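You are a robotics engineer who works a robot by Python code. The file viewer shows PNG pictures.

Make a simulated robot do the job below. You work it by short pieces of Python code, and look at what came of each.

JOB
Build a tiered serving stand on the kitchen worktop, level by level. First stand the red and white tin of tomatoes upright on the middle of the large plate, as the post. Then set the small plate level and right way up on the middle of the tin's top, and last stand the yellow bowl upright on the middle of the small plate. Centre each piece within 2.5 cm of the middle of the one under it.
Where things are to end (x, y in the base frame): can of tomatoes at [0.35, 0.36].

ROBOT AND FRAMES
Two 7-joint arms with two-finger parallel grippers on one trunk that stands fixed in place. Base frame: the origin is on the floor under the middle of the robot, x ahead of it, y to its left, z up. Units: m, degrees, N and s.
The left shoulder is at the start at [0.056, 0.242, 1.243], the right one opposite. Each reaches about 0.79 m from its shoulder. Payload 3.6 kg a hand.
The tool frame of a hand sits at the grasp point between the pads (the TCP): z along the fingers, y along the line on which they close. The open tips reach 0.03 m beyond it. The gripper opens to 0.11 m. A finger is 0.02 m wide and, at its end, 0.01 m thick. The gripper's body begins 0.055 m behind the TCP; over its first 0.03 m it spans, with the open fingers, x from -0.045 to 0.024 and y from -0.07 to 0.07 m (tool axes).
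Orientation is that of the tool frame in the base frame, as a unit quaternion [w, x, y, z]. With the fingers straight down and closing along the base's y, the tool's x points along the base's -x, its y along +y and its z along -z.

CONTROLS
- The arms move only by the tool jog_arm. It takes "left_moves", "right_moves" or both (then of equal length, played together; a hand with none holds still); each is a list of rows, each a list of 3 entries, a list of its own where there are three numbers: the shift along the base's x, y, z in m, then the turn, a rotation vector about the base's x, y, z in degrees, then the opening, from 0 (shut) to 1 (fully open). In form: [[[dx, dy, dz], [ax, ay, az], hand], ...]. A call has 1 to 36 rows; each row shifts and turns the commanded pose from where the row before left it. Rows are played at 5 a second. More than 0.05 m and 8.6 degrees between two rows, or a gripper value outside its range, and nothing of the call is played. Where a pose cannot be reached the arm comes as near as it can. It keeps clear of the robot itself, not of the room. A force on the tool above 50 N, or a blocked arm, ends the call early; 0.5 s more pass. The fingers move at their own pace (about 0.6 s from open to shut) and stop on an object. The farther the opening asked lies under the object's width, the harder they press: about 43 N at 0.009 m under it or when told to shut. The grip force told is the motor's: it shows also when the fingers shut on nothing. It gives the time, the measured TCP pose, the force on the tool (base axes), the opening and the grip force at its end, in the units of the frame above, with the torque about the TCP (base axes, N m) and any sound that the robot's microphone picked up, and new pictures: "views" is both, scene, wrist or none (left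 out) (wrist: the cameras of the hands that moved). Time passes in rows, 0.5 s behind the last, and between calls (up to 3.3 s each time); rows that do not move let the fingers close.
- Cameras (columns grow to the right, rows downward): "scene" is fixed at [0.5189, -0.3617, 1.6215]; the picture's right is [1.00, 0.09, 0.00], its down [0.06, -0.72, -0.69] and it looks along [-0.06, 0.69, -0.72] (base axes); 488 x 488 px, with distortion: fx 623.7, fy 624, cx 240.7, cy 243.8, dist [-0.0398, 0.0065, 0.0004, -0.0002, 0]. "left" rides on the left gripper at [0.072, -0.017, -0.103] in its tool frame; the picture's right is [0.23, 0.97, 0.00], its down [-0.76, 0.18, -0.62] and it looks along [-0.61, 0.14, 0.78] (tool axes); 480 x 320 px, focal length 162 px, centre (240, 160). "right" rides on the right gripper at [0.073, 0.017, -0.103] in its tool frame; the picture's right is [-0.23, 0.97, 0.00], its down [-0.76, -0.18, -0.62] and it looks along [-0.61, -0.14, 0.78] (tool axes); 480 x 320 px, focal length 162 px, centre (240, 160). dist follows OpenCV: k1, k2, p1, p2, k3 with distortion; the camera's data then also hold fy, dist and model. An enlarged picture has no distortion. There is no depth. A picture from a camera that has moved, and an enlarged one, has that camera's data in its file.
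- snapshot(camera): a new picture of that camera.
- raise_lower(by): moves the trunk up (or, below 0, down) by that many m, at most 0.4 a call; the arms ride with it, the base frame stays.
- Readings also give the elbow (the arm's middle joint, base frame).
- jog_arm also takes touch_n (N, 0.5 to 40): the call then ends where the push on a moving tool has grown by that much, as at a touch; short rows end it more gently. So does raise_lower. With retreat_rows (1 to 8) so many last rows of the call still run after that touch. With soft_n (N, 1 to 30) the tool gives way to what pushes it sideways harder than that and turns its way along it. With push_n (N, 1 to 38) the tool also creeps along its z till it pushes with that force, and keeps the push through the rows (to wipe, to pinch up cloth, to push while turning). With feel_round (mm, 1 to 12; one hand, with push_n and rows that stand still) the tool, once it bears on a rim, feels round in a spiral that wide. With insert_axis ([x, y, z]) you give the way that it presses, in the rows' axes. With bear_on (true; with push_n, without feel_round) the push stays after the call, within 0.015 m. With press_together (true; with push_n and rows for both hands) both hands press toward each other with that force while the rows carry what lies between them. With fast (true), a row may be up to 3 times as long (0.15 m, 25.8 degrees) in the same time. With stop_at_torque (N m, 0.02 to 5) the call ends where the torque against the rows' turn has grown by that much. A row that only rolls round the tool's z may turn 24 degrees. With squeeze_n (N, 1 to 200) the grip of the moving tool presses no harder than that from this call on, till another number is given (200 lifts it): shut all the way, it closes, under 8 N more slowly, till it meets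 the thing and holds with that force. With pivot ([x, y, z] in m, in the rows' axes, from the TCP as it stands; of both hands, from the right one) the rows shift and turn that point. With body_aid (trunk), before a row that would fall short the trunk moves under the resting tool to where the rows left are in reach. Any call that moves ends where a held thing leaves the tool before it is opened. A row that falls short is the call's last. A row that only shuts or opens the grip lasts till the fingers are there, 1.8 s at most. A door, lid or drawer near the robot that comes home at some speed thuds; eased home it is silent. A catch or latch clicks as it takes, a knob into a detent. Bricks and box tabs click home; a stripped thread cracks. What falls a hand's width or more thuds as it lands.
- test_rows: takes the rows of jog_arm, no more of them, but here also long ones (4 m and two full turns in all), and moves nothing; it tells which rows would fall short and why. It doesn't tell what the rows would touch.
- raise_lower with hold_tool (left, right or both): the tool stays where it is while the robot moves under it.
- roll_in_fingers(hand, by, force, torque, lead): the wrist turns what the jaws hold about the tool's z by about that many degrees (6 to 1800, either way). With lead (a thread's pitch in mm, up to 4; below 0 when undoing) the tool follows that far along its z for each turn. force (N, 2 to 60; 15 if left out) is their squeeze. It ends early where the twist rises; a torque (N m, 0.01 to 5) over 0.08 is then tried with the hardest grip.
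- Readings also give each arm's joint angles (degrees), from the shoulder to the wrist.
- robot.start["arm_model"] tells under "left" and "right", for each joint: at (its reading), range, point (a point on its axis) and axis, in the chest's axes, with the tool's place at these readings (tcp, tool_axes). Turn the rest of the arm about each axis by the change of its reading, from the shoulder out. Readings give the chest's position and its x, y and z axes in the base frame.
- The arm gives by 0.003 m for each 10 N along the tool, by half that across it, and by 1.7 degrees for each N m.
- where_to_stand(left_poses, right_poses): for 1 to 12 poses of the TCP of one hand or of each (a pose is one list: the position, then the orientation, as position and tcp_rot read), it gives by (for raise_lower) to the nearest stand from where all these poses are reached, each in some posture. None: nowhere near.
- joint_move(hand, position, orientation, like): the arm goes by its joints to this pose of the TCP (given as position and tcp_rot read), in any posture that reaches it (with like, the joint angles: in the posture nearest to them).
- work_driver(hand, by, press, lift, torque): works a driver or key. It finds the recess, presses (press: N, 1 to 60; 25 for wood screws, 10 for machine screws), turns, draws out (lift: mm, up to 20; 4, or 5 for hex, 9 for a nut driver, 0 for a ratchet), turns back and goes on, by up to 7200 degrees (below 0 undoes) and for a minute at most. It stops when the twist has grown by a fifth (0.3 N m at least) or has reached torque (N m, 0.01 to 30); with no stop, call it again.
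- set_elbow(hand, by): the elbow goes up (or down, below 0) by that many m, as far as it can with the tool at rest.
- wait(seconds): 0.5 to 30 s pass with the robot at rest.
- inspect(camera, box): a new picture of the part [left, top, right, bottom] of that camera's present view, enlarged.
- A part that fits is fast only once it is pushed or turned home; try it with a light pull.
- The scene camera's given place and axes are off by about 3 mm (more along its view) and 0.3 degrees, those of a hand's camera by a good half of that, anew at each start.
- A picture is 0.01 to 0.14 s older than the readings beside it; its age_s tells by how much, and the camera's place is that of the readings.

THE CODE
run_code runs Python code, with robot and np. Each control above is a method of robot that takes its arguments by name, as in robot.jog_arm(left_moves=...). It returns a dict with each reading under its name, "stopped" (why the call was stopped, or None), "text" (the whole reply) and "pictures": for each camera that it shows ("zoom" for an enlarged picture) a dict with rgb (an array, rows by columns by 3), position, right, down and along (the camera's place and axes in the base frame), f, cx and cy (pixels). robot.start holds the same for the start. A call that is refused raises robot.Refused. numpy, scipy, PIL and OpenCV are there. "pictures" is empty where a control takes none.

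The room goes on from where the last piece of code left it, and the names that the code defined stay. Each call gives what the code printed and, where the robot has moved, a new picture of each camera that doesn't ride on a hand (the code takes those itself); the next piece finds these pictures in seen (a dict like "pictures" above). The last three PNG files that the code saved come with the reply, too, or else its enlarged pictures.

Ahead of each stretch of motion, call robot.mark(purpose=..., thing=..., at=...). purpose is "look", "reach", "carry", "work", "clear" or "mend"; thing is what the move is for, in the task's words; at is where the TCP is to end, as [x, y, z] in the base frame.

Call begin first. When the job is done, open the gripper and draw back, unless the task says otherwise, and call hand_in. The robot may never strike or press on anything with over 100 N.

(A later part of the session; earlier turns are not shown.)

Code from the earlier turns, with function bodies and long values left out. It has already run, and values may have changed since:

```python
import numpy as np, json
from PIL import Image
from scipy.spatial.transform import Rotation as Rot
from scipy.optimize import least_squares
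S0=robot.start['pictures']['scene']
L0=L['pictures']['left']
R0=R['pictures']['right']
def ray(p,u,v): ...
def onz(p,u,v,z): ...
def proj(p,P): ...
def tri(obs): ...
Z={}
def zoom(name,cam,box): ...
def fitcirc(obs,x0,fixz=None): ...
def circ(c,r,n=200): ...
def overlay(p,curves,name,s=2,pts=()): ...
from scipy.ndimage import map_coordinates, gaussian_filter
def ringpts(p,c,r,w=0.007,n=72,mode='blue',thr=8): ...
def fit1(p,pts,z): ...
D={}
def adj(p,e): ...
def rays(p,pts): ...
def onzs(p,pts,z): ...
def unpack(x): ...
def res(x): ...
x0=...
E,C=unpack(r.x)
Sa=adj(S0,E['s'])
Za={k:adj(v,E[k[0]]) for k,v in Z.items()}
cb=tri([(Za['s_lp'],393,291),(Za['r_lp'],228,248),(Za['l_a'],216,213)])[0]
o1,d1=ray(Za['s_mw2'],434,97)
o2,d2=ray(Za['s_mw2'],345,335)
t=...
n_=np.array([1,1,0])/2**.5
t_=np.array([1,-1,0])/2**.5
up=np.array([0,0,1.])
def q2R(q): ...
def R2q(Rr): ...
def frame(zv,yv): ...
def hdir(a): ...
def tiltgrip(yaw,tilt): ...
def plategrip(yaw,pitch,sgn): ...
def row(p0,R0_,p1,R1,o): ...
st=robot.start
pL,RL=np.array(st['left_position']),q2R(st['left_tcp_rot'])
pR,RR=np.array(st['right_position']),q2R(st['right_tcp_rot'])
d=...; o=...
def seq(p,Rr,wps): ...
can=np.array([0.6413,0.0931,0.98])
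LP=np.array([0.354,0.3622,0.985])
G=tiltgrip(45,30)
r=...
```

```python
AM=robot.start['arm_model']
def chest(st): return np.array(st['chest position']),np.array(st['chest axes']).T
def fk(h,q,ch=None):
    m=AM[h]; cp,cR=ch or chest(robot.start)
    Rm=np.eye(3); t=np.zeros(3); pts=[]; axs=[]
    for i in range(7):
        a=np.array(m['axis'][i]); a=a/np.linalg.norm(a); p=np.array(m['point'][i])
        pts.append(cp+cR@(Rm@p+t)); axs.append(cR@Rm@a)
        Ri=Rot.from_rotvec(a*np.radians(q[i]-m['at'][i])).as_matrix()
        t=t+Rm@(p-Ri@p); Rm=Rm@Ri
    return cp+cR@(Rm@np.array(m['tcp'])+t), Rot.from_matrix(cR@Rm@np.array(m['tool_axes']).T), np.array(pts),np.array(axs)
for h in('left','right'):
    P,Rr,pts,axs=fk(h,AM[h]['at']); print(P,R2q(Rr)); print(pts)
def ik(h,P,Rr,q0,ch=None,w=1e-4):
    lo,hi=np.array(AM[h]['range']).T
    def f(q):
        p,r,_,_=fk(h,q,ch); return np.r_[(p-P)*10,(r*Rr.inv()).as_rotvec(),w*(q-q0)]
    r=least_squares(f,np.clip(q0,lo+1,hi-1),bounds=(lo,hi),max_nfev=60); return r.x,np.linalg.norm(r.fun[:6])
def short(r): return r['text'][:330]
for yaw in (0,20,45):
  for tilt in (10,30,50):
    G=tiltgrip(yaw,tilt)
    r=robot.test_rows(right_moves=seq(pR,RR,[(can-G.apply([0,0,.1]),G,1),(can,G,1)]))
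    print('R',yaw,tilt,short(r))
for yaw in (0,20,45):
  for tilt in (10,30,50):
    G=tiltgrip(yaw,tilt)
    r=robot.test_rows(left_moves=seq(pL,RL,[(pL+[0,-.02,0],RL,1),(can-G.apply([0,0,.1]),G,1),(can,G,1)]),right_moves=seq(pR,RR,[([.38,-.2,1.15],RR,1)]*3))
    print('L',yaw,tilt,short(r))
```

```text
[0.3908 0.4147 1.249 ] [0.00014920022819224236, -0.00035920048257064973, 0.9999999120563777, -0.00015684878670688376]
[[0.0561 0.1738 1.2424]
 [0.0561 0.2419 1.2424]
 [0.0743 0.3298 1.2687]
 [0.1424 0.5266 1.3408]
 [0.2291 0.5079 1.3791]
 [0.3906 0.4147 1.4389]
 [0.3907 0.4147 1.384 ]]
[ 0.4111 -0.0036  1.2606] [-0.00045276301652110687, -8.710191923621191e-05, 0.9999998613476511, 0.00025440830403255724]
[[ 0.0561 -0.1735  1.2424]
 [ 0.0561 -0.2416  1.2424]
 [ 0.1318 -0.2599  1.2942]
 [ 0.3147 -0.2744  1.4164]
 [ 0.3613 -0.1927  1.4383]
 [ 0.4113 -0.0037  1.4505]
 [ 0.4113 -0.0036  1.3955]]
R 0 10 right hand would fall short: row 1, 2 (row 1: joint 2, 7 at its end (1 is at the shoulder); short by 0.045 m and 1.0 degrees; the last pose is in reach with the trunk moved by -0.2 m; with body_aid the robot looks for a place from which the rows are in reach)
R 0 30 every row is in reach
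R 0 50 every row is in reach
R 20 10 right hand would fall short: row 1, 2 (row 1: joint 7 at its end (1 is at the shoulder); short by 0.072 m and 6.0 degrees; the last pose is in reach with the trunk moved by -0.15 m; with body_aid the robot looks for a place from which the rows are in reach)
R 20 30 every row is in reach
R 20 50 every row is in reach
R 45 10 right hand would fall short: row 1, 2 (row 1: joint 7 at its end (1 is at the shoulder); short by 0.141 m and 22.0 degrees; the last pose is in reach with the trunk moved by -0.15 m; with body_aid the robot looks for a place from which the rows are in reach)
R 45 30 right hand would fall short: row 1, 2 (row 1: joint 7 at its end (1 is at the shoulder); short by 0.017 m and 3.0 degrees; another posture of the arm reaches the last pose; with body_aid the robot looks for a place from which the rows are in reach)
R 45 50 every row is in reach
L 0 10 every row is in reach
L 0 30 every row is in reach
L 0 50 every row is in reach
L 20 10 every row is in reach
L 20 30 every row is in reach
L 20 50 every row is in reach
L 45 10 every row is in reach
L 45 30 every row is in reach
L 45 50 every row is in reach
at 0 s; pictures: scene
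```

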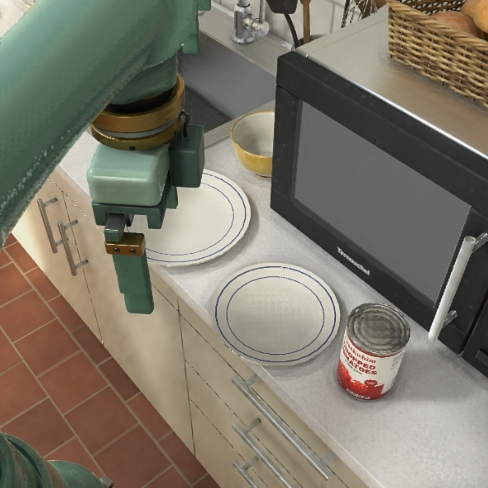

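```python
SP=np.array([0.5183,0.1775,0.9263])
def platewps(sgn,yaw2,pitch=19,yaw1=45):
    G=plategrip(yaw1,pitch,sgn); G2=plategrip(yaw2,pitch,sgn)
    g=SP-hdir(yaw1)*0.1+[0,0,0.003]
    T=np.array([0.354,0.3622,SP[2]+0.113]); g2=T-hdir(yaw2)*0.1
    return [(g-G.apply([0,0,.08]),G,.4),(g,G,.4),(g+[0,0,.13],G,0),(g2+[0,0,.02],G2,0),(g2,G2,0),(g2-G2.apply([0,0,.08]),G2,.4)]
for sgn in (1,-1):
  for yaw2 in (45,65,90):
    w=platewps(sgn,yaw2)
    r=robot.test_rows(right_moves=seq(pR,RR,w),left_moves=seq(pL,RL,[([.40,.55,1.2],RL,1)]*len(w)))
    print(sgn,yaw2,short(r))
for sgn in (1,-1):
    w=platewps(sgn,65); q=np.array(AM['right']['at']); p,Rr=pR,RR
    print('sgn',sgn)
    for p1,R1,o in w:
        for s in np.linspace(0,1,11)[1:]:
            q,e=ik('right',p+(p1-p)*s,Rot.from_rotvec((R1*Rr.inv()).as_rotvec()*s)*Rr,q,w=3e-4)
        p,Rr=p1,R1; print(np.round(q),round(e,3),fk('right',q)[2][3],fk('right',q)[2][5])
```

```text
1 45 right hand would fall short: row 4, 5, 6 (row 4: the arm would meet the robot's body; short by 0.101 m and 0.0 degrees; no clear posture reaches the last pose from here; with body_aid the robot looks for a place from which the rows are in reach)
1 65 right hand would fall short: row 6 (row 6: the arm would meet the robot's body; short by 0.044 m and 0.0 degrees; the last pose is in reach with the trunk moved by 0.15 m; with body_aid the robot looks for a place from which the rows are in reach)
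1 90 every row is in reach
-1 45 right hand would fall short: row 1, 2, 3, 4, 5, 6 (row 1: joint 2, 5 at its end (1 is at the shoulder); short by 0.099 m and 45.0 degrees; no clear posture reaches the last pose from here; with body_aid the robot looks for a place from which the rows are in reach)
-1 65 right hand would fall short: row 1, 2, 3, 4, 5, 6 (row 1: joint 2, 5 at its end (1 is at the shoulder); short by 0.099 m and 45.0 degrees; the last pose is in reach with the trunk moved by 0.1 m; with body_aid the robot looks for a place from which the rows are in reach)
-1 90 right hand would fall short: row 1, 2, 3, 4, 5, 6 (row 1: joint 2, 5 at its end (1 is at the shoulder); short by 0.099 m and 45.0 degrees; another posture of the arm reaches the last pose; with body_aid the robot looks for a place from which the rows are in reach)
sgn 1
[ -15.  -23.  -18.  118. -164.   58. -165.] 0.084 [-0.0186 -0.1131  0.9665] [ 0.2669 -0.0803  1.0012]
[  -2.  -23.  -20.  100. -164.   47. -156.] 0.072 [ 0.0457 -0.1104  0.958 ] [ 0.3221 -0.027   0.9782]
[  37.   11.  -50.  113. -164.   56.  -96.] 0.259 [ 0.2317 -0.2785  0.9854] [ 0.3612 -0.0536  1.1136]
[  78.   -7.  -93.  102. -164.   51.  -48.] 0.252 [ 0.3459 -0.1723  1.1452] [0.278  0.1091 1.1507]
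[  29.  -10.  -63.  100. -164.   50. -109.] 0.255 [ 0.1882 -0.16    0.9702] [0.2808 0.0899 1.0831]
[  25.   -0.  -61.  119. -164.   59. -110.] 0.297 [ 0.1745 -0.2144  0.9535] [0.2563 0.0182 1.1051]
sgn -1
[ 125.  -23. -142.  118. -164.   64. -147.] 0.553 [ 0.3122 -0.103   1.3582] [0.2704 0.0078 1.0941]
[ 114.  -23. -144.   99. -164.   53. -153.] 0.483 [ 0.3294 -0.1038  1.3099] [0.3275 0.046  1.0622]
[ 120.    1. -125.  113. -164.   50. -172.] 0.325 [ 0.3471 -0.2219  1.357 ] [0.3394 0.0062 1.1789]
[ 118.  -23. -116.  102. -164.   46. -172.] 0.268 [ 0.3172 -0.0955  1.3357] [0.2467 0.1309 1.1697]
[ 115.  -23. -118.  100. -164.   44. -172.] 0.299 [ 0.3223 -0.0958  1.3208] [0.2534 0.1309 1.1545]
[ 124.  -17. -114.  119. -164.   56. -172.] 0.341 [ 0.3176 -0.1246  1.3694] [0.2111 0.074  1.1877]
at 0 s; pictures: scene
```

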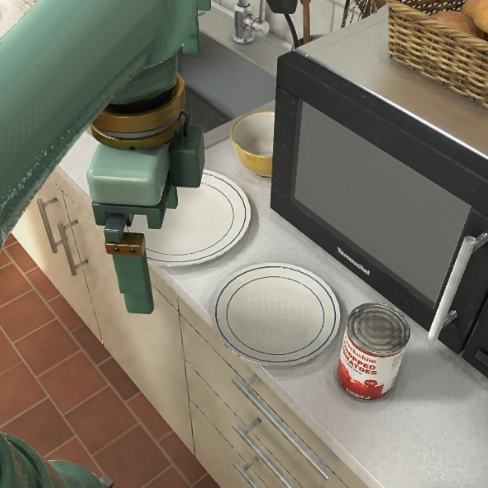

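```python
BW=np.array([0.489,0.5159,0.9806])
can=np.array([0.6413,0.0931,0.99]); LP=np.array([0.354,0.3622,0.996])
Gp=plategrip(45,19,1); gp=SP-n_*0.1+[0,0,0.003]; preR=gp-Gp.apply([0,0,.08])
for yaw,tilt,yaw2 in [(20,20,20),(20,20,45),(20,10,20),(30,15,30),(30,15,45),(45,15,45),(10,20,10)]:
    G=tiltgrip(yaw,tilt);G2=tiltgrip(yaw2,tilt); GB=tiltgrip(45,0); b=BW-t_*0.066-[0,0,0.005]; b2=b-BW+[.354,.362,BW[2]+0.12]
    w=[([.41,.28,1.22],tiltgrip(yaw*.4,tilt*.4),1),(can-G.apply([0,0,.1]),G,1),(can,G,1),(can+[0,0,.05],G,1),(LP+[0,0,.05],G2,1),(LP,G2,1),(LP-G2.apply([0,0,.1]),G2,1),
       (b+[0,0,.1],GB,.4),(b,GB,.4),(b+[0,0,.16],GB,0),(b2+[0,0,.04],GB,0),(b2,GB,0),(b2+[0,0,.1],GB,.4)]
    wr=[((pR+preR)/2,Rot.from_rotvec((Gp*RR.inv()).as_rotvec()*.5)*RR,.5)]+[(preR,Gp,.4)]*(len(w)-1)
    r=robot.test_rows(left_moves=seq(pL,RL,w),right_moves=seq(pR,RR,wr)); print(yaw,tilt,yaw2,short(r))
```

```text
20 20 20 left hand would fall short: row 7 (row 7: joint 4 at its end (1 is at the shoulder); short by 0.053 m and 0.0 degrees; another posture of the arm reaches the last pose; with body_aid the robot looks for a place from which the rows are in reach)
right hand would fall short: row 2, 3, 4, 5, 6, 7, 8, 9, 10, 11, 12, 13 (row 2: joint
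20 20 45 left hand would fall short: row 7 (row 7: joint 4 at its end (1 is at the shoulder); short by 0.03 m and 0.0 degrees; another posture of the arm reaches the last pose; with body_aid the robot looks for a place from which the rows are in reach)
right hand would fall short: row 2, 3, 4, 5, 6, 7, 8, 9, 10, 11, 12, 13 (row 2: joint 
20 10 20 right hand would fall short: row 2, 3, 4, 5, 6, 7, 8, 9, 10, 11, 12, 13 (row 2: joint 5 at its end (1 is at the shoulder); short by 0.096 m and 26.0 degrees; another posture of the arm reaches the last pose; with body_aid the robot looks for a place from which the rows are in reach)
30 15 30 right hand would fall short: row 2, 3, 4, 5, 6, 7, 8, 9, 10, 11, 12, 13 (row 2: joint 5 at its end (1 is at the shoulder); short by 0.096 m and 26.0 degrees; another posture of the arm reaches the last pose; with body_aid the robot looks for a place from which the rows are in reach)
30 15 45 right hand would fall short: row 2, 3, 4, 5, 6, 7, 8, 9, 10, 11, 12, 13 (row 2: joint 5 at its end (1 is at the shoulder); short by 0.096 m and 26.0 degrees; another posture of the arm reaches the last pose; with body_aid the robot looks for a place from which the rows are in reach)
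45 15 45 right hand would fall short: row 2, 3, 4, 5, 6, 7, 8, 9, 10, 11, 12, 13 (row 2: joint 5 at its end (1 is at the shoulder); short by 0.096 m and 26.0 degrees; another posture of the arm reaches the last pose; with body_aid the robot looks for a place from which the rows are in reach)
10 20 10 left hand would fall short: row 7 (row 7: joint 4 at its end (1 is at the shoulder); short by 0.045 m and 0.0 degrees; another posture of the arm reaches the last pose; with body_aid the robot looks for a place from which the rows are in reach)
right hand would fall short: row 2, 3, 4, 5, 6, 7, 8, 9, 10, 11, 12, 13 (row 2: joint
at 0 s; pictures: scene
```

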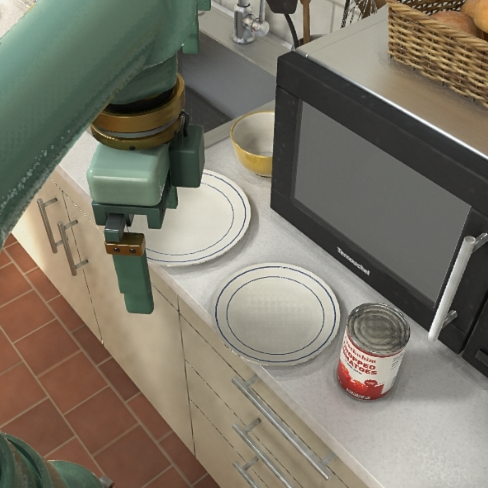

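```python
import time
def rod(a,th):
    K=np.array([[0,-a[2],a[1]],[a[2],0,-a[0]],[-a[1],a[0],0]]); return np.eye(3)+np.sin(th)*K+(1-np.cos(th))*K@K
AMn={h:dict(ax=[np.array(a)/np.linalg.norm(a) for a in AM[h]['axis']],pt=np.array(AM[h]['point']),at=np.array(AM[h]['at']),tcp=np.array(AM[h]['tcp']),ta=np.array(AM[h]['tool_axes']).T,lo=np.array(AM[h]['range'])[:,0],hi=np.array(AM[h]['range'])[:,1]) for h in AM if h in('left','right')}
CH=chest(robot.start)
def fk2(h,q,ch=None):
    m=AMn[h]; cp,cR=ch or CH; Rm=cR.copy(); t=cp.copy(); pts=np.zeros((7,3)); axs=np.zeros((7,3))
    for i in range(7):
        a=m['ax'][i];p=m['pt'][i]; pts[i]=Rm@p+t; axs[i]=Rm@a
        Ri=rod(a,np.radians(q[i]-m['at'][i])); t=t+Rm@(p-Ri@p); Rm=Rm@Ri
    return Rm@m['tcp']+t,Rm@m['ta'],pts,axs
def ik2(h,P,Rr,q0,ch=None,it=60):
    m=AMn[h]; q=np.array(q0,float); Rt=Rr.as_matrix()
    for k in range(it):
        p,Rm,pts,axs=fk2(h,q,ch); e=np.r_[(P-p)*4,Rot.from_matrix(Rt@Rm.T).as_rotvec()]
        if np.linalg.norm(e)<1e-3: break
        J=np.r_[np.cross(axs,p-pts).T*4,axs.T]
        for _ in range(3):
            dq=np.degrees(J.T@np.linalg.solve(J@J.T+1e-3*np.eye(6),e))
            bl=((q>=m['hi']-1e-6)&(dq>0))|((q<=m['lo']+1e-6)&(dq<0))
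            if not bl.any(): break
            J[:,bl]=0
        dq*=min(1,25/max(1e-9,np.abs(dq).max())); q=np.clip(q+dq,m['lo'],m['hi'])
    return q,np.linalg.norm(e)
rng=np.random.default_rng(0)
def sols(h,P,Rr,N=60,ch=None):
    out=[]
    for i in range(N):
        q,e=ik2(h,P,Rr,rng.uniform(AMn[h]['lo'],AMn[h]['hi']),ch)
        if e<2e-3 and all(np.abs(q-o).max()>15 for o in out): out.append(q)
    return sorted(out,key=lambda q:(np.sign(q[5]),q[0]))
for sgn in (1,-1):
    w=platewps(sgn,90)
    for nm,i in (('pre',0),('grasp',1),('place',4)):
        print('sgn',sgn,nm)
        for q in sols('right',w[i][0],w[i][1]): print('  ',np.round(q),fk2('right',q)[2][3])
```

```text
sgn 1 pre
   [-14. -23. -20. 120.  39. -61.  54.] [-0.0155 -0.1104  0.9669]
   [ -6.  -7. -30. 120.  30. -54.  76.] [ 0.0156 -0.1913  0.9357]
   [ 19.  20. -58. 120.   6. -49. 132.] [ 0.1399 -0.3254  0.9522]
   [ 45.  28. -86. 120.  -4. -57. 172.] [ 0.2411 -0.362   1.0199]
   [  58.   27.  -99.  120.   -6.  -62. -172.] [ 0.2824 -0.3595  1.0604]
   [  74.   23. -117.  120.   -5.  -70. -151.] [ 0.3282 -0.3374  1.1199]
   [  92.   10. -136.  120.    0.  -81. -124.] [ 0.3647 -0.2761  1.1998]
   [ 15.  17. -54. 120. 164.  49. -81.] [ 0.1199 -0.3118  0.9437]
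   [ 57.  27. -99. 120. 141.  62. -26.] [ 0.2803 -0.36    1.0581]
   [  87.   15. -130.  120.  134.   78.    3.] [ 0.357  -0.2986  1.1759]
sgn 1 grasp
   [ -1. -23. -22. 101.  32. -49.  57.] [ 0.0473 -0.1095  0.9583]
   [  4. -12. -31. 101.  26. -45.  76.] [ 0.073 -0.161  0.94 ]
   [ 13.  -1. -43. 101.  16. -42.  99.] [ 0.115  -0.2161  0.9356]
   [ 30.  12. -64. 101.   2. -42. 139.] [ 0.1957 -0.2799  0.9644]
   [  66.   15. -105.  101.   -7.  -56. -162.] [ 0.319  -0.2956  1.0805]
   [  78.   10. -120.  101.   -5.  -62. -143.] [ 0.3488 -0.2705  1.134 ]
   [  94.   -3. -139.  101.    1.  -71. -116.] [ 0.3657 -0.2065  1.2082]
   [ 25.   9. -58. 101. 164.  42. -73.] [ 0.173  -0.2662  0.9526]
   [ 33.  13. -68. 101. 158.  43. -57.] [ 0.2097 -0.2871  0.973 ]
   [ 57.  17. -96. 101. 146.  52. -22.] [ 0.2943 -0.3029  1.0481]
   [  89.    2. -133.  101.  141.   68.   17.] [ 0.3638 -0.2326  1.1834]
sgn 1 place
   [ 24. -23. -41.  91.  66. -78.  69.] [ 0.1645 -0.1019  0.9836]
   [ 61.  -2. -81.  91.  70. -33.  92.] [ 0.3157 -0.2027  1.0712]
   [ 75.  -1. -95.  91.  60. -18. 110.] [ 0.347  -0.2051  1.1316]
   [  82.   -2. -102.   91.   42.  -11.  131.] [ 0.3566 -0.2     1.1637]
   [  88.   -4. -108.   91.   10.   -9.  168.] [ 0.3612 -0.1929  1.1897]
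   [  90.   -5. -111.   91.  -11.   -9. -169.] [ 0.3624 -0.1884  1.2027]
   [ 112.  -18. -134.   91.  -53.  -33.  -87.] [ 0.3393 -0.1227  1.3047]
   [  27.  -20.  -45.   91. -154.   74. -151.] [ 0.1794 -0.1158  0.9832]
   [  45.   -7.  -64.   91. -136.   51. -125.] [ 0.2612 -0.1774  1.0142]
   [  61.   -2.  -81.   91. -127.   33. -104.] [ 0.3155 -0.2026  1.0708]
   [  78.   -2.  -98.   91. -132.   16.  -73.] [ 0.3507 -0.2039  1.1424]
   [  82.   -2. -102.   91. -143.   12.  -56.] [ 0.3563 -0.2004  1.1621]
   [  86.   -3. -106.   91. -161.    9.  -32.] [ 0.3599 -0.1957  1.1806]
   [  95.   -7. -116.   91.  138.   12.   38.] [ 0.3627 -0.1788  1.2253]
   [ 117.  -23. -139.   91.  109.   40.   81.] [ 0.325  -0.1019  1.3224]
sgn -1 pre
   [ -12.  -17.  -23.  120.   36.  -58. -118.] [-0.0074 -0.1395  0.953 ]
   [ 14.  17. -53. 120.  10. -49. -56.] [ 0.1184 -0.3107  0.9431]
   [ 36.  27. -76. 120.  -2. -53. -21.] [ 0.2075 -0.3559  0.9929]
   [ 47.  28. -88. 120.  -5. -58.  -5.] [ 0.2488 -0.3624  1.0267]
   [  84.   16. -128.  120.   -3.  -76.   44.] [ 0.3523 -0.3079  1.1641]
   [  96.    5. -141.  120.    3.  -85.   64.] [ 0.3687 -0.2507  1.2222]
   [ 15.  18. -54. 120. 164.  49. 100.] [ 0.1221 -0.3137  0.9446]
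   [ 27.  24. -67. 120. 155.  51. 119.] [ 0.1729 -0.3433  0.9699]
   [ 48.  28. -89. 120. 144.  58. 145.] [ 0.2518 -0.3625  1.0296]
   [  76.   22. -119.  120.  136.   71.  172.] [ 0.3329 -0.3331  1.1273]
   [  91.   11. -135.  120.  134.   81. -172.] [ 0.3635 -0.2806  1.1951]
sgn -1 grasp
   [  -1.  -23.  -22.  101.   32.  -49. -123.] [ 0.0471 -0.1095  0.9583]
   [ 18.   4. -50. 101.  11. -41. -67.] [ 0.1405 -0.2414  0.9406]
   [ 31.  12. -66. 101.   1. -43. -39.] [ 0.1999 -0.2821  0.9669]
   [ 40.  15. -76. 101.  -3. -45. -22.] [ 0.2355 -0.2968  0.9914]
   [ 53.  17. -91. 101.  -7. -50.  -1.] [ 0.2822 -0.3037  1.0345]
   [  72.   13. -113.  101.   -7.  -59.   28.] [ 0.336  -0.2845  1.108 ]
   [  92.   -1. -137.  101.   -0.  -70.   61.] [ 0.3655 -0.216   1.1994]
   [ 25.   9. -58. 101. 164.  42. 107.] [ 0.1727 -0.2661  0.9525]
   [ 54.  17. -92. 101. 147.  50. 153.] [ 0.2829 -0.3038  1.0353]
   [  69.   14. -109.  101.  143.   57.  172.] [ 0.3273 -0.2909  1.0933]
   [  90.    0. -135.  101.  141.   69. -160.] [ 0.3649 -0.2237  1.1921]
sgn -1 place
   [  24.  -23.  -41.   91.   66.  -78. -111.] [ 0.1643 -0.1019  0.9835]
   [ 76.  -1. -96.  91.  58. -17. -69.] [ 0.3479 -0.2049  1.1341]
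   [  81.   -2. -101.   91.   46.  -12.  -53.] [ 0.3555 -0.201   1.1589]
   [  88.   -4. -108.   91.    7.   -8.   -9.] [ 0.3614 -0.1923  1.1914]
   [  96.   -7. -116.   91.  -39.  -12.   48.] [ 0.3625 -0.177   1.2288]
   [  24.  -23.  -41.   91. -158.   78.   25.] [ 0.1642 -0.1019  0.9835]
   [  56.   -3.  -75.   91. -129.   39.   69.] [ 0.3    -0.1974  1.0506]
   [  80.   -2. -100.   91. -136.   14.  114.] [ 0.3535 -0.2024  1.1516]
   [  93.   -6. -113.   91.  149.   10. -155.] [ 0.3628 -0.1838  1.2139]
at 0 s; pictures: none, as the robot has not moved
```

```python
Gp=plategrip(45,19,-1); preR=gp-Gp.apply([0,0,.08])
print(preR,R2q(Gp))
q0=AMn['right']['at']
for like in ([47,28,-88,120,-5,-58,-5],[70,24,-113,120,-5,-68,25]):
    q1,e=ik2('right',preR,Gp,like); print(np.round(q1),e)
    for s in np.linspace(0,1,11):
        p,Rm,pts,_=fk2('right',q0+(q1-q0)*s); tip=p+Rm[:,2]*.03; cam=p+Rm@[.09,.017,-.103]
        line=pR+(preR-pR)*np.clip((p-pR)@(preR-pR)/np.sum((preR-pR)**2),0,1)
        print(round(s,1),tip,'n',round(tip@n_,3),'t',round(tip@t_,3),'dev',round(np.linalg.norm(p-line),3),'z',Rm[:,2],'elb',pts[3])
print('handle end',tri([(Za['s_edge'],190,279),(Za['r_sp'],124,76)]))
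print('handle end',tri([(Za['s_edge'],354,455),(Za['r_a'],87,184)]))
```

```text
[0.3941 0.0533 0.9553] [-0.5364995752501455, 0.7521446645092201, -0.3115485209062805, 0.22222540027601514]
[ 47.  28. -88. 120.  -5. -58.  -5.] 9.698298862653136e-05
0.0 [ 0.411  -0.0036  1.2306] n 0.288 t 0.293 dev 0.001 z [-0.0009  0.0005 -1.    ] elb [ 0.3147 -0.2744  1.4164]
0.1 [0.4044 0.0359 1.1827] n 0.311 t 0.261 dev 0.024 z [-0.1076  0.2073 -0.9723] elb [ 0.3359 -0.2834  1.3772]
0.2 [0.3875 0.0778 1.1492] n 0.329 t 0.219 dev 0.053 z [-0.223   0.4263 -0.8767] elb [ 0.3511 -0.2924  1.3353]
0.3 [0.3693 0.1168 1.1321] n 0.344 t 0.179 dev 0.084 z [-0.3074  0.6329 -0.7106] elb [ 0.3598 -0.3013  1.2919]
0.4 [0.3587 0.148  1.1275] n 0.358 t 0.149 dev 0.11 z [-0.323   0.8056 -0.4967] elb [ 0.3619 -0.3103  1.2479]
0.5 [0.3609 0.1681 1.127 ] n 0.374 t 0.136 dev 0.123 z [-0.2481  0.9281 -0.2774] elb [ 0.3574 -0.3191  1.2044]
0.6 [0.3759 0.1748 1.1208] n 0.389 t 0.142 dev 0.123 z [-0.0867  0.991  -0.1023] elb [ 0.3466 -0.3279  1.1623]
0.7 [0.398  0.1675 1.1005] n 0.4 t 0.163 dev 0.11 z [ 0.1321  0.9912 -0.0127] elb [ 0.3297 -0.3366  1.1226]
0.8 [0.4179 0.1469 1.0624] n 0.399 t 0.192 dev 0.085 z [ 0.3619  0.9318 -0.0287] elb [ 0.3073 -0.3453  1.0863]
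0.9 [0.4257 0.1147 1.0083] n 0.382 t 0.22 dev 0.048 z [ 0.5533  0.8206 -0.1433] elb [ 0.28   -0.3539  1.054 ]
1.0 [0.4142 0.0733 0.9456] n 0.345 t 0.241 dev 0.0 z [ 0.6686  0.6686 -0.3255] elb [ 0.2485 -0.3623  1.0264]
[  71.   24. -113.  120.   -5.  -68.   24.] 0.00022627360345538428
0.0 [ 0.411  -0.0036  1.2306] n 0.288 t 0.293 dev 0.001 z [-0.0009  0.0005 -1.    ] elb [ 0.3147 -0.2744  1.4164]
0.1 [0.4126 0.0313 1.1828] n 0.314 t 0.27 dev 0.021 z [-0.0619  0.1799 -0.9817] elb [ 0.331  -0.2813  1.3875]
0.2 [0.4032 0.0696 1.1447] n 0.334 t 0.236 dev 0.045 z [-0.1395  0.3776 -0.9154] elb [ 0.344  -0.2883  1.357 ]
0.3 [0.3898 0.1066 1.119 ] n 0.351 t 0.2 dev 0.07 z [-0.2027  0.5721 -0.7947] elb [ 0.3535 -0.2953  1.3253]
0.4 [0.3795 0.138  1.1038] n 0.366 t 0.171 dev 0.093 z [-0.2193  0.7433 -0.632 ] elb [ 0.3594 -0.3023  1.293 ]
0.5 [0.3775 0.1599 1.0939] n 0.38 t 0.154 dev 0.109 z [-0.1671  0.8743 -0.4558] elb [ 0.3616 -0.3092  1.2602]
0.6 [0.3852 0.1696 1.0824] n 0.392 t 0.152 dev 0.112 z [-0.0427  0.9521 -0.3027] elb [ 0.3602 -0.3162  1.2276]
0.7 [0.3992 0.1655 1.0627] n 0.399 t 0.165 dev 0.103 z [ 0.1367  0.9691 -0.2054] elb [ 0.3551 -0.3231  1.1955]
0.8 [0.4133 0.1471 1.0319] n 0.396 t 0.188 dev 0.08 z [ 0.3386  0.9232 -0.1817] elb [ 0.3465 -0.3301  1.1644]
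0.9 [0.4201 0.1155 0.9911] n 0.379 t 0.215 dev 0.046 z [ 0.5258  0.8192 -0.2291] elb [ 0.3345 -0.337   1.1346]
1.0 [0.4141 0.0734 0.9456] n 0.345 t 0.241 dev 0.0 z [ 0.6686  0.6685 -0.3256] elb [ 0.3194 -0.3438  1.1066]
handle end (array([0.4645, 0.1379, 0.8041]), [np.float64(0.00077902980118239), np.float64(0.0007790298011822877)])
handle end (array([0.6013, 0.0001, 0.805 ]), [np.float64(0.0007018971969013293), np.float64(0.0007018971969013473)])
at 0 s; pictures: none, as the robot has not moved
```

```python
q1,e=ik2('right',preR,Gp,[58,27,-100,120,-6,-62,8]); print(q1,e)
robot.mark(purpose='reach',thing='small plate',at=[float(x) for x in preR])
st=robot.joint_move(hand='right',position=[float(x) for x in preR],orientation=R2q(Gp),like=[float(x) for x in q1])
print(st['text'])
R1=robot.snapshot(camera='right')['pictures']['right']
Image.fromarray(R1['rgb']).resize((960,640),Image.LANCZOS).save('right1.png')
```

```text
[ 58.0516  27.3438 -99.6849 119.933   -5.7189 -62.0717   8.2495] 9.286451339753435e-05
time_s: 3.8
left_position: [0.3919, 0.4151, 1.2492]
left_tcp_rot: [0.001, 0.0, 1.0, 0.0]
left_ft_force: [0.2, -0.1, 0.1]
left_torque: [0.0, 0.01, -0.02]
left_opening: 0.1099
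left_gripper_force: 0.2
left_joint angles: [151.1, 70.1, -121.1, 101.6, 163.9, -137.8, 82.3]
left_elbow: [0.14, 0.528, 1.3412]
right_position: [0.3927, 0.054, 0.954]
right_tcp_rot: [-0.535, 0.752, -0.315, 0.221]
right_ft_force: [0.7, 0.3, -0.2]
right_torque: [-0.01, 0.0, 0.02]
right_opening: 0.11
right_gripper_force: 0.0
right_joint angles: [54.8, 27.7, -96.4, 119.9, -5.5, -60.8, 4.6]
right_elbow: [0.2739, -0.3598, 1.051]
trunk travel left (down, up): [-0.358, 0.405]
chest position: [0.0367, 0.0005, 1.2442]
chest axes: [[0.9949, 0.0, -0.1007], [0.0, 1.0, -0.0002], [0.1007, 0.0002, 0.9949]]
at 4 s; pictures: scene, right1.png
```

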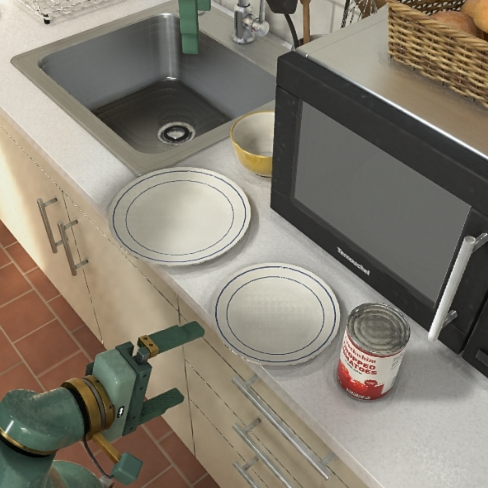

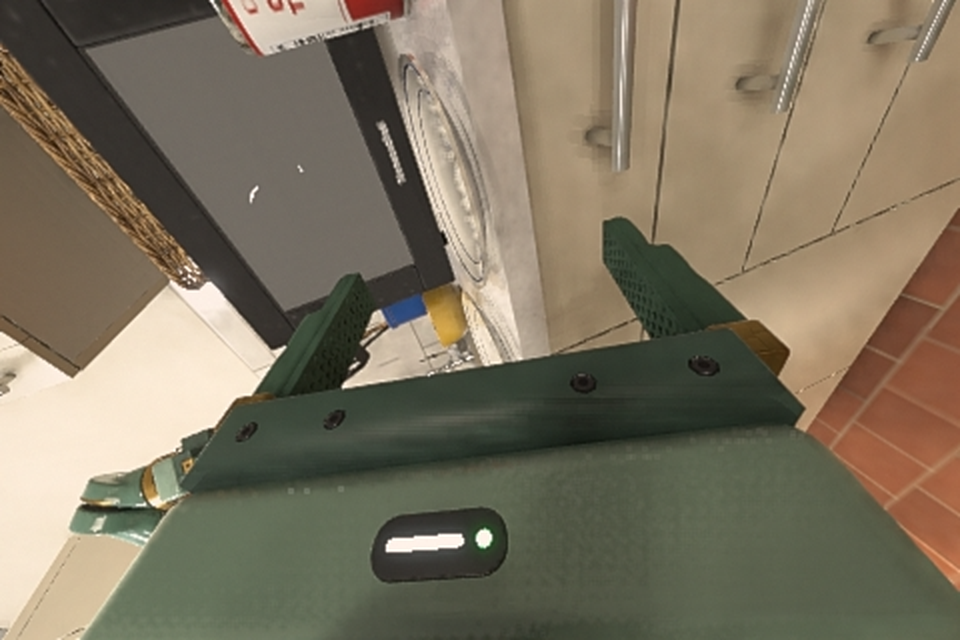

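```python
_=zoom('s_lp2','scene',[100,105,290,280]);_=zoom('q_sp','right',[170,20,300,150]);_=zoom('q_bowl','right',[170,125,290,195])
```

```text
s_lp2 (488, 488, 3) {'position': array([ 0.5189, -0.3617,  1.6215]), 'right': array([0.9961, 0.0878, 0.    ]), 'down': array([ 0.0637, -0.7222, -0.6887]), 'along': array([-0.0605,  0.6861, -0.725 ]), 'f': 1595.9, 'cx': 361.4, 'cy': 375.7, 'age_s': 0.044}
q_sp (320, 480, 3) {'position': array([ 0.3713, -0.0716,  0.9723]), 'right': array([-0.3896, -0.0599, -0.9191]), 'down': array([-0.912 ,  0.1641,  0.3759]), 'along': array([ 0.1282,  0.9846, -0.1186]), 'f': 399.0, 'cx': 252.3, 'cy': 344.6, 'age_s': 0.024}
q_bowl (320, 480, 3) {'position': array([ 0.3713, -0.0716,  0.9723]), 'right': array([-0.3896, -0.0599, -0.9191]), 'down': array([-0.912 ,  0.1641,  0.3759]), 'along': array([ 0.1282,  0.9846, -0.1186]), 'f': 648.4, 'cx': 280.0, 'cy': 160.0, 'age_s': 0.024}
at 4 s; pictures: s_lp2.png, q_sp.png, q_bowl.png
```

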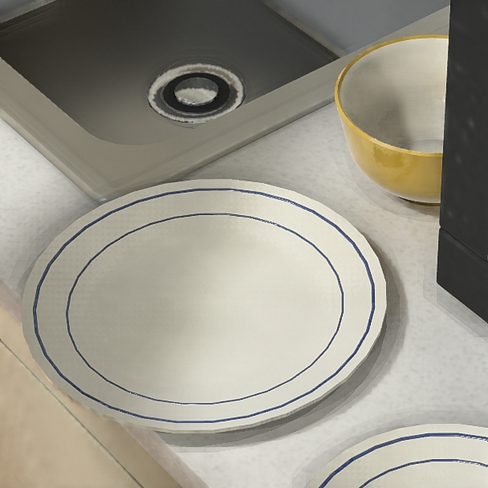

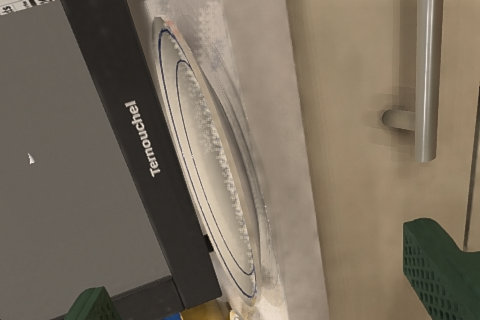

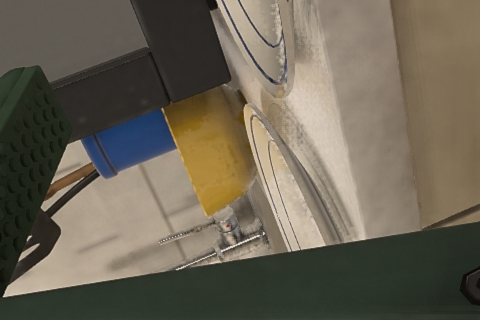

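```python
def cammat(p): return np.c_[p['right'],p['down'],p['along']]
def adjh(p,k,E_=None):
    e=(E_ or E)[k]
    if k=='s': return adj(p,e)
    M=cammat(p)@cammat(R0 if k=='r' else L0).T
    return adj(p,np.r_[M@e[:3],M@e[3:]])
zoom('q_sp2','right',[195,60,275,120])
def line(a,b,n=40): return np.linspace(a,b,n)
def nt(n,t,z): return n_*n+t_*t+up*z
cs=[circ([.5183,.1775,.9263],.0832,90),circ([.5183,.1775,.921],.0681,90),circ([.354,.3622,.9264],.1062,90),line(nt(.424,-.1,.91),nt(.424,.4,.91),80),circ(BW,.066,50)]
overlay(adjh(Z['q_sp'],'r'),cs,'o1.png',s=3);overlay(adjh(Z['q_sp2'],'r'),cs,'o2.png',s=2);overlay(adjh(Z['q_bowl'],'r'),cs,'o3.png',s=2)
```

```text
q_sp2 (320, 480, 3) {'position': array([ 0.3713, -0.0716,  0.9723]), 'right': array([-0.3896, -0.0599, -0.9191]), 'down': array([-0.912 ,  0.1641,  0.3759]), 'along': array([ 0.1282,  0.9846, -0.1186]), 'f': 864.6, 'cx': 266.7, 'cy': 533.3, 'age_s': 0.024}
at 4 s; pictures: o1.png, o2.png, o3.png
```

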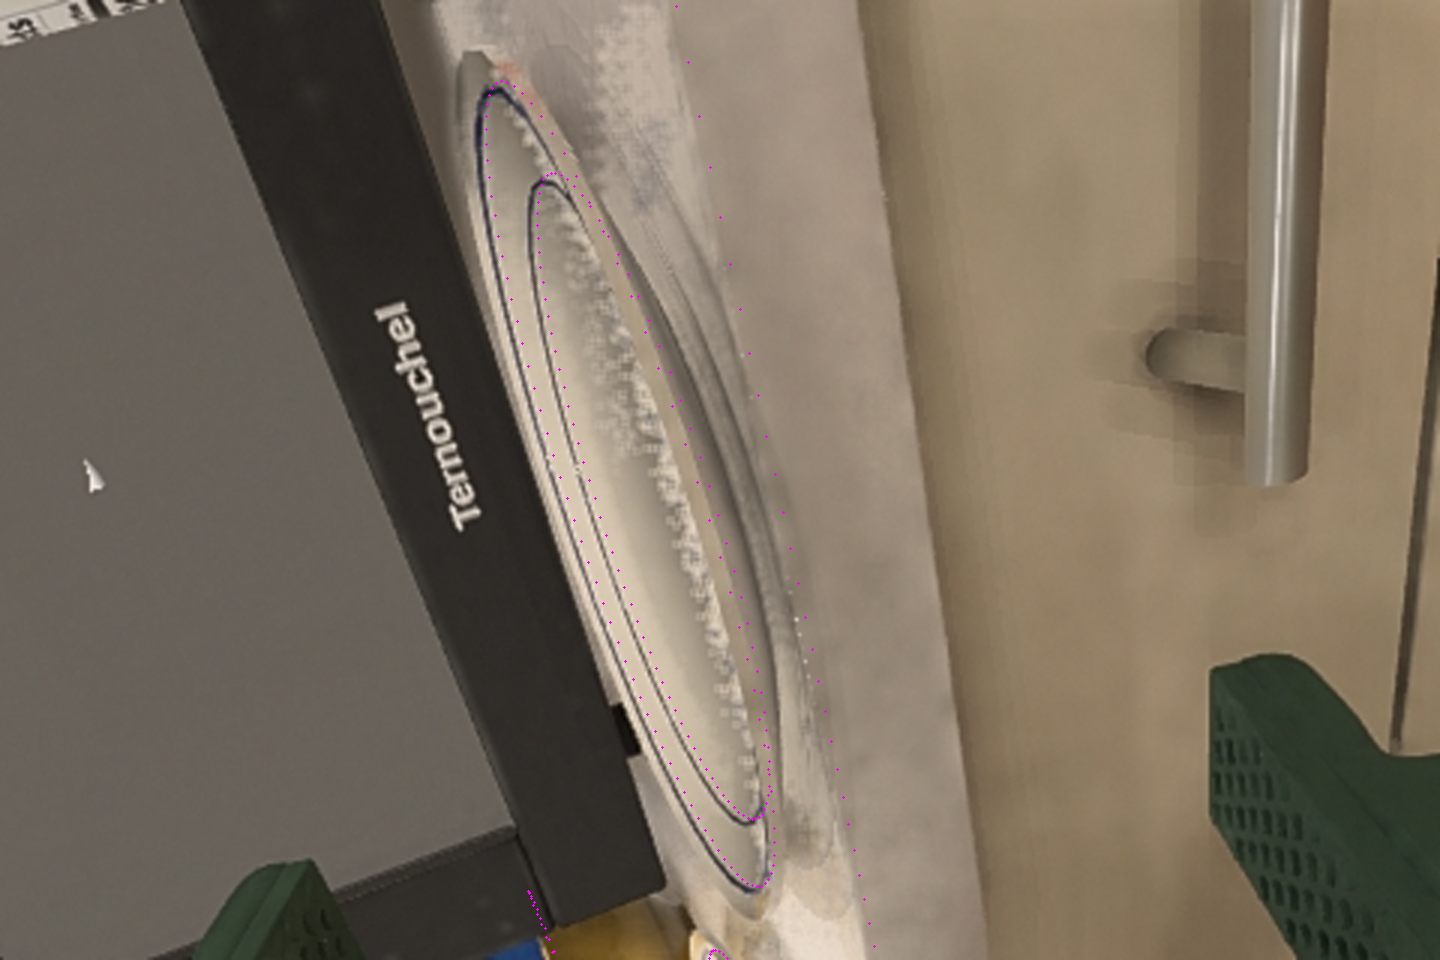

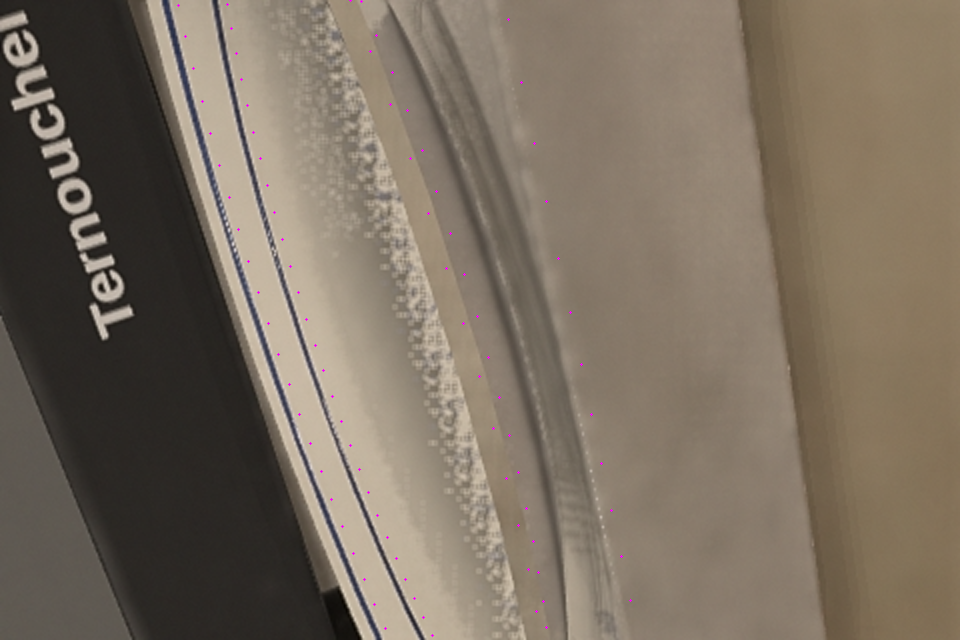

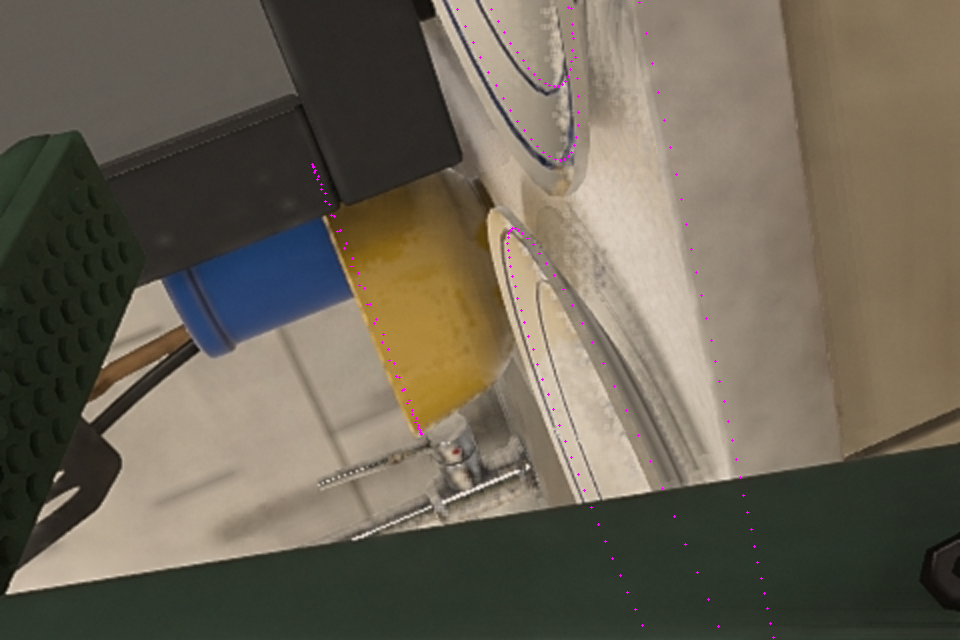

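```python
def ridge(p,curve,w=6,thr=8,mode='blue'):
    im=p['rgb'].astype(float)
    sc=-(im[...,0]+im[...,1])/2+0.5*im[...,2] if mode=='blue' else (im[...,0]+im[...,1])/2-im[...,2]
    sc=gaussian_filter(sc,0.6); q=proj(p,curve); tn=np.gradient(q,axis=0); tn/=np.linalg.norm(tn,axis=1)[:,None]; out=[]
    for a,b in zip(q,tn):
        s=np.linspace(-w,w,49); xy=a+np.outer(s,[-b[1],b[0]])
        if xy.min()<1 or xy[:,0].max()>im.shape[1]-2 or xy[:,1].max()>im.shape[0]-2: continue
        v=map_coordinates(sc,[xy[:,1],xy[:,0]],order=3); i=np.argmax(v)
        if 3<i<45 and v[i]-max(v[:i].min(),v[i:].min())>thr: out.append(xy[i])
    return np.array(out)
def arc(c,r,a0,a1,n=40):
    t=np.radians(np.linspace(a0,a1,n)); return np.c_[c[0]+r*np.cos(t),c[1]+r*np.sin(t),np.full(n,c[2])]
Z['rq_sp']=Z['q_sp'];Z['rq_bowl']=Z['q_bowl']
pq=adjh(Z['q_sp'],'r')
D[('spo','rq_sp')]=ridge(pq,arc([.5183,.1775,.9283],.0832,-45,150,50),w=4)
D[('spi','rq_sp')]=ridge(pq,arc([.5183,.1775,.923],.0681,-35,140,50),w=4)
ps=adjh(Z['s_lp2'],'s')
D[('lpo','s_lp2')]=ridge(ps,circ([.354,.3622,.9264],.1062,60));D[('lpi','s_lp2')]=ridge(ps,circ([.354,.3622,.9212],.0868,60))
D[('bowl','rq_bowl')]=np.array([(165,110),(186,163),(207,214)],float)
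D[('can','r_can')]=np.array([(132,222),(160,262),(200,268),(250,252),(281,205),(260,163),(215,149),(160,175)],float)
print({k:len(v) for k,v in D.items()})
def pixres(p,pts,c):
    cv=proj(p,circ(c[:3],c[3],720)); out=[]
    d=np.linalg.norm(cv[None]-pts[:,None],axis=2); i=d.argmin(1)
    tn=cv[(i+1)%719]-cv[(i-1)%719]; tn/=np.linalg.norm(tn,axis=1)[:,None]; e=pts-cv[i]
    return (e[:,0]*tn[:,1]-e[:,1]*tn[:,0])*np.linalg.norm(np.array(c[:3])-p['position'])/p['f']*1000
def res2(x):
    E_,C=unpack(x[:38]); out=[]
    for (o,nm),pts in D.items():
        p=adjh(Z[nm],nm[0],E_)
        if nm.startswith('rq'): p=adj(p,x[38:44])
        out.append(pixres(p,pts,C[o])/(0.5 if o not in('can','bowl') else 0.7))
    out+= [E_['s'][:3]/3,E_['s'][3:]/0.25,E_['l'][:3]/1.5,E_['l'][3:]/0.15,E_['r'][:3]/1.5,E_['r'][3:]/0.15,x[38:41]/0.4,x[41:44]/0.08]
    return np.concatenate(out)
xin=np.r_[np.concatenate([E[k] for k in 'slr']),C['spo'],C['spi'][2:],C['lpo'],C['lpi'][2:],C['can'],C['bowl'],np.zeros(6)]
rb=least_squares(res2,xin,loss='soft_l1',x_scale=np.r_[[1,1,1,.1,.1,.1]*3,[.001]*20,1,1,1,.1,.1,.1],max_nfev=30)
E,C=unpack(rb.x[:38])
for k in E: print(k,E[k])
for k in C: print(k,np.array(C[k]))
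print(rb.x[38:],np.median(np.abs(rb.fun)))
from scipy.interpolate import CubicSpline,PchipInterpolator
def path(p0,R0_,o0,wps,N,ease=True):
    P=np.array([p0]+[w[0] for w in wps],float); V=np.array([np.zeros(3)]+[(w[1]*R0_.inv()).as_rotvec() for w in wps]); O=np.array([o0]+[w[2] for w in wps],float)
    d=np.r_[0,np.cumsum(np.maximum(np.linalg.norm(np.diff(P,axis=0),axis=1),1e-4))]; d/=d[-1]
    u=np.linspace(0,1,N+1)
    if ease:
        v=np.minimum(1,np.minimum(np.arange(N)+.7,N-np.arange(N)-.3)/min(4,N/2)); u=np.r_[0,np.cumsum(v)]/v.sum()
    Pp=PchipInterpolator(d,P)(u);Vv=PchipInterpolator(d,V)(u);Oo=np.clip(PchipInterpolator(d,O)(u),0,1)
    Rs=[Rot.from_rotvec(v)*R0_ for v in Vv]
    rows=[row(Pp[i],Rs[i],Pp[i+1],Rs[i+1],Oo[i+1]) for i in range(N)]
    print('max step',round(max(np.linalg.norm(r[0]) for r in rows),4),round(max(np.linalg.norm(r[1]) for r in rows),2))
    return rows,Pp,Rs
can=np.array([C['can'][0],C['can'][1],0.992]); G=tiltgrip(30,15); preC=can-G.apply([0,0,.085])
rowsL,Pp,Rs=path(pL,RL,1,[([.415,.29,1.225],tiltgrip(10,5),1),([.56,.11,1.135],tiltgrip(27,14),1),(preC,G,1)],20)
for p in Pp: print(p,round(p@n_,3),round(p@t_,3))
print(robot.test_rows(left_moves=rowsL)['text'])
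```

```text
{('spo', 's_sp'): 72, ('spi', 's_sp'): 72, ('spo', 'r_sp'): 62, ('spi', 'r_sp'): 64, ('spo', 'l_sp'): 52, ('spi', 'l_sp'): 53, ('lpo', 's_lp'): 38, ('lpi', 's_lp'): 41, ('lpo', 'r_lp'): 32, ('lpi', 'r_lp'): 32, ('lpo', 'l_a'): 52, ('lpi', 'l_a'): 48, ('can', 's_can'): 7, ('can', 'r_a'): 4, ('bowl', 's_lp'): 31, ('bowl', 'l_a'): 71, ('spo', 'rq_sp'): 47, ('spi', 'rq_sp'): 50, ('lpo', 's_lp2'): 60, ('lpi', 's_lp2'): 60, ('bowl', 'rq_bowl'): 3, ('can', 'r_can'): 8}
s [-3.9293  3.6333 -1.4094  0.2643 -0.1306  0.0149]
l [ 0.5525  0.7161 -0.2344  0.1     0.211  -0.1305]
r [ 0.2325 -0.3609  2.0898 -0.0214  0.0533  0.2811]
spo [0.518  0.1784 0.9273 0.0831]
spi [0.518  0.1784 0.922  0.068 ]
lpo [0.3538 0.363  0.9274 0.1063]
lpi [0.3538 0.363  0.9222 0.0868]
can [0.6406 0.094  1.0186 0.0378]
bowl [0.4889 0.5167 0.9815 0.0659]
[-0.0413 -0.0861  0.0543 -0.0246  0.0464 -0.0022] 0.2373545872525814
max step 0.0308 2.52
[0.3921 0.4148 1.2494] 0.571 -0.016
[0.3923 0.4096 1.2487] 0.567 -0.012
[0.3932 0.397  1.247 ] 0.559 -0.003
[0.3953 0.3772 1.244 ] 0.546 0.013
[0.3997 0.3508 1.2393] 0.531 0.035
[0.4057 0.3236 1.2336] 0.516 0.058
[0.4126 0.298  1.2272] 0.502 0.081
[0.4208 0.2737 1.2202] 0.491 0.104
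[0.4323 0.2493 1.2125] 0.482 0.129
[0.4468 0.2251 1.2039] 0.475 0.157
[0.4635 0.2015 1.1946] 0.47 0.185
[0.4819 0.1791 1.1845] 0.467 0.214
[0.5014 0.1582 1.1735] 0.466 0.243
[0.5212 0.1395 1.1616] 0.467 0.27
[0.5408 0.1233 1.1489] 0.47 0.295
[0.5596 0.1102 1.1353] 0.474 0.318
[0.5782 0.0997 1.1191] 0.479 0.338
[0.5962 0.0915 1.1012] 0.486 0.357
[0.6096 0.0865 1.087 ] 0.492 0.37
[0.6181 0.0839 1.0779] 0.496 0.378
[0.6216 0.083  1.0741] 0.498 0.381
every row is in reach
at 4 s; pictures: scene
```

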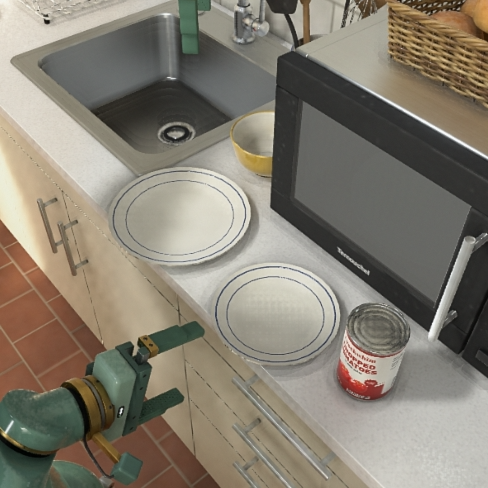

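```python
robot.mark(purpose='reach',thing='tin of tomatoes',at=[float(x) for x in can])
st=robot.jog_arm(left_moves=rowsL,views='wrist'); print(st['text'])
L1=st['pictures']['left']
overlay(adjh(L1,'l'),[circ(C['can'][:3],C['can'][3],60),circ([C['can'][0],C['can'][1],.91],.037,60),circ(C['spo'][:3],C['spo'][3],60)],'o1.png',s=3)
```

```text
time_s: 8.3
left_position: [0.6193, 0.0826, 1.0742]
left_tcp_rot: [0.125, -0.259, 0.957, 0.032]
left_ft_force: [0.1, -0.7, -0.3]
left_torque: [0.0, 0.01, 0.0]
left_opening: 0.1099
left_gripper_force: 0.0
left_joint angles: [109.7, 5.8, -115.2, 58.3, 126.2, -89.3, 106.7]
left_elbow: [0.3617, 0.2485, 1.3071]
right_position: [0.3945, 0.0536, 0.955]
right_tcp_rot: [-0.534, 0.753, -0.315, 0.221]
right_ft_force: [-0.3, -0.7, 0.0]
right_torque: [0.0, -0.02, -0.01]
right_opening: 0.11
right_gripper_force: 0.0
right_joint angles: [54.9, 27.7, -96.4, 119.9, -5.3, -60.9, 4.4]
right_elbow: [0.2739, -0.3598, 1.051]
left joints allow a turn about the tool's z of: [290.0, -80.0]
trunk travel left (down, up): [-0.358, 0.405]
chest position: [0.0368, 0.0002, 1.2442]
chest axes: [[0.9949, 0.0, -0.1008], [0.0, 1.0, 0.0], [0.1008, 0.0, 0.9949]]
at 8 s; pictures: scene, o1.png
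```

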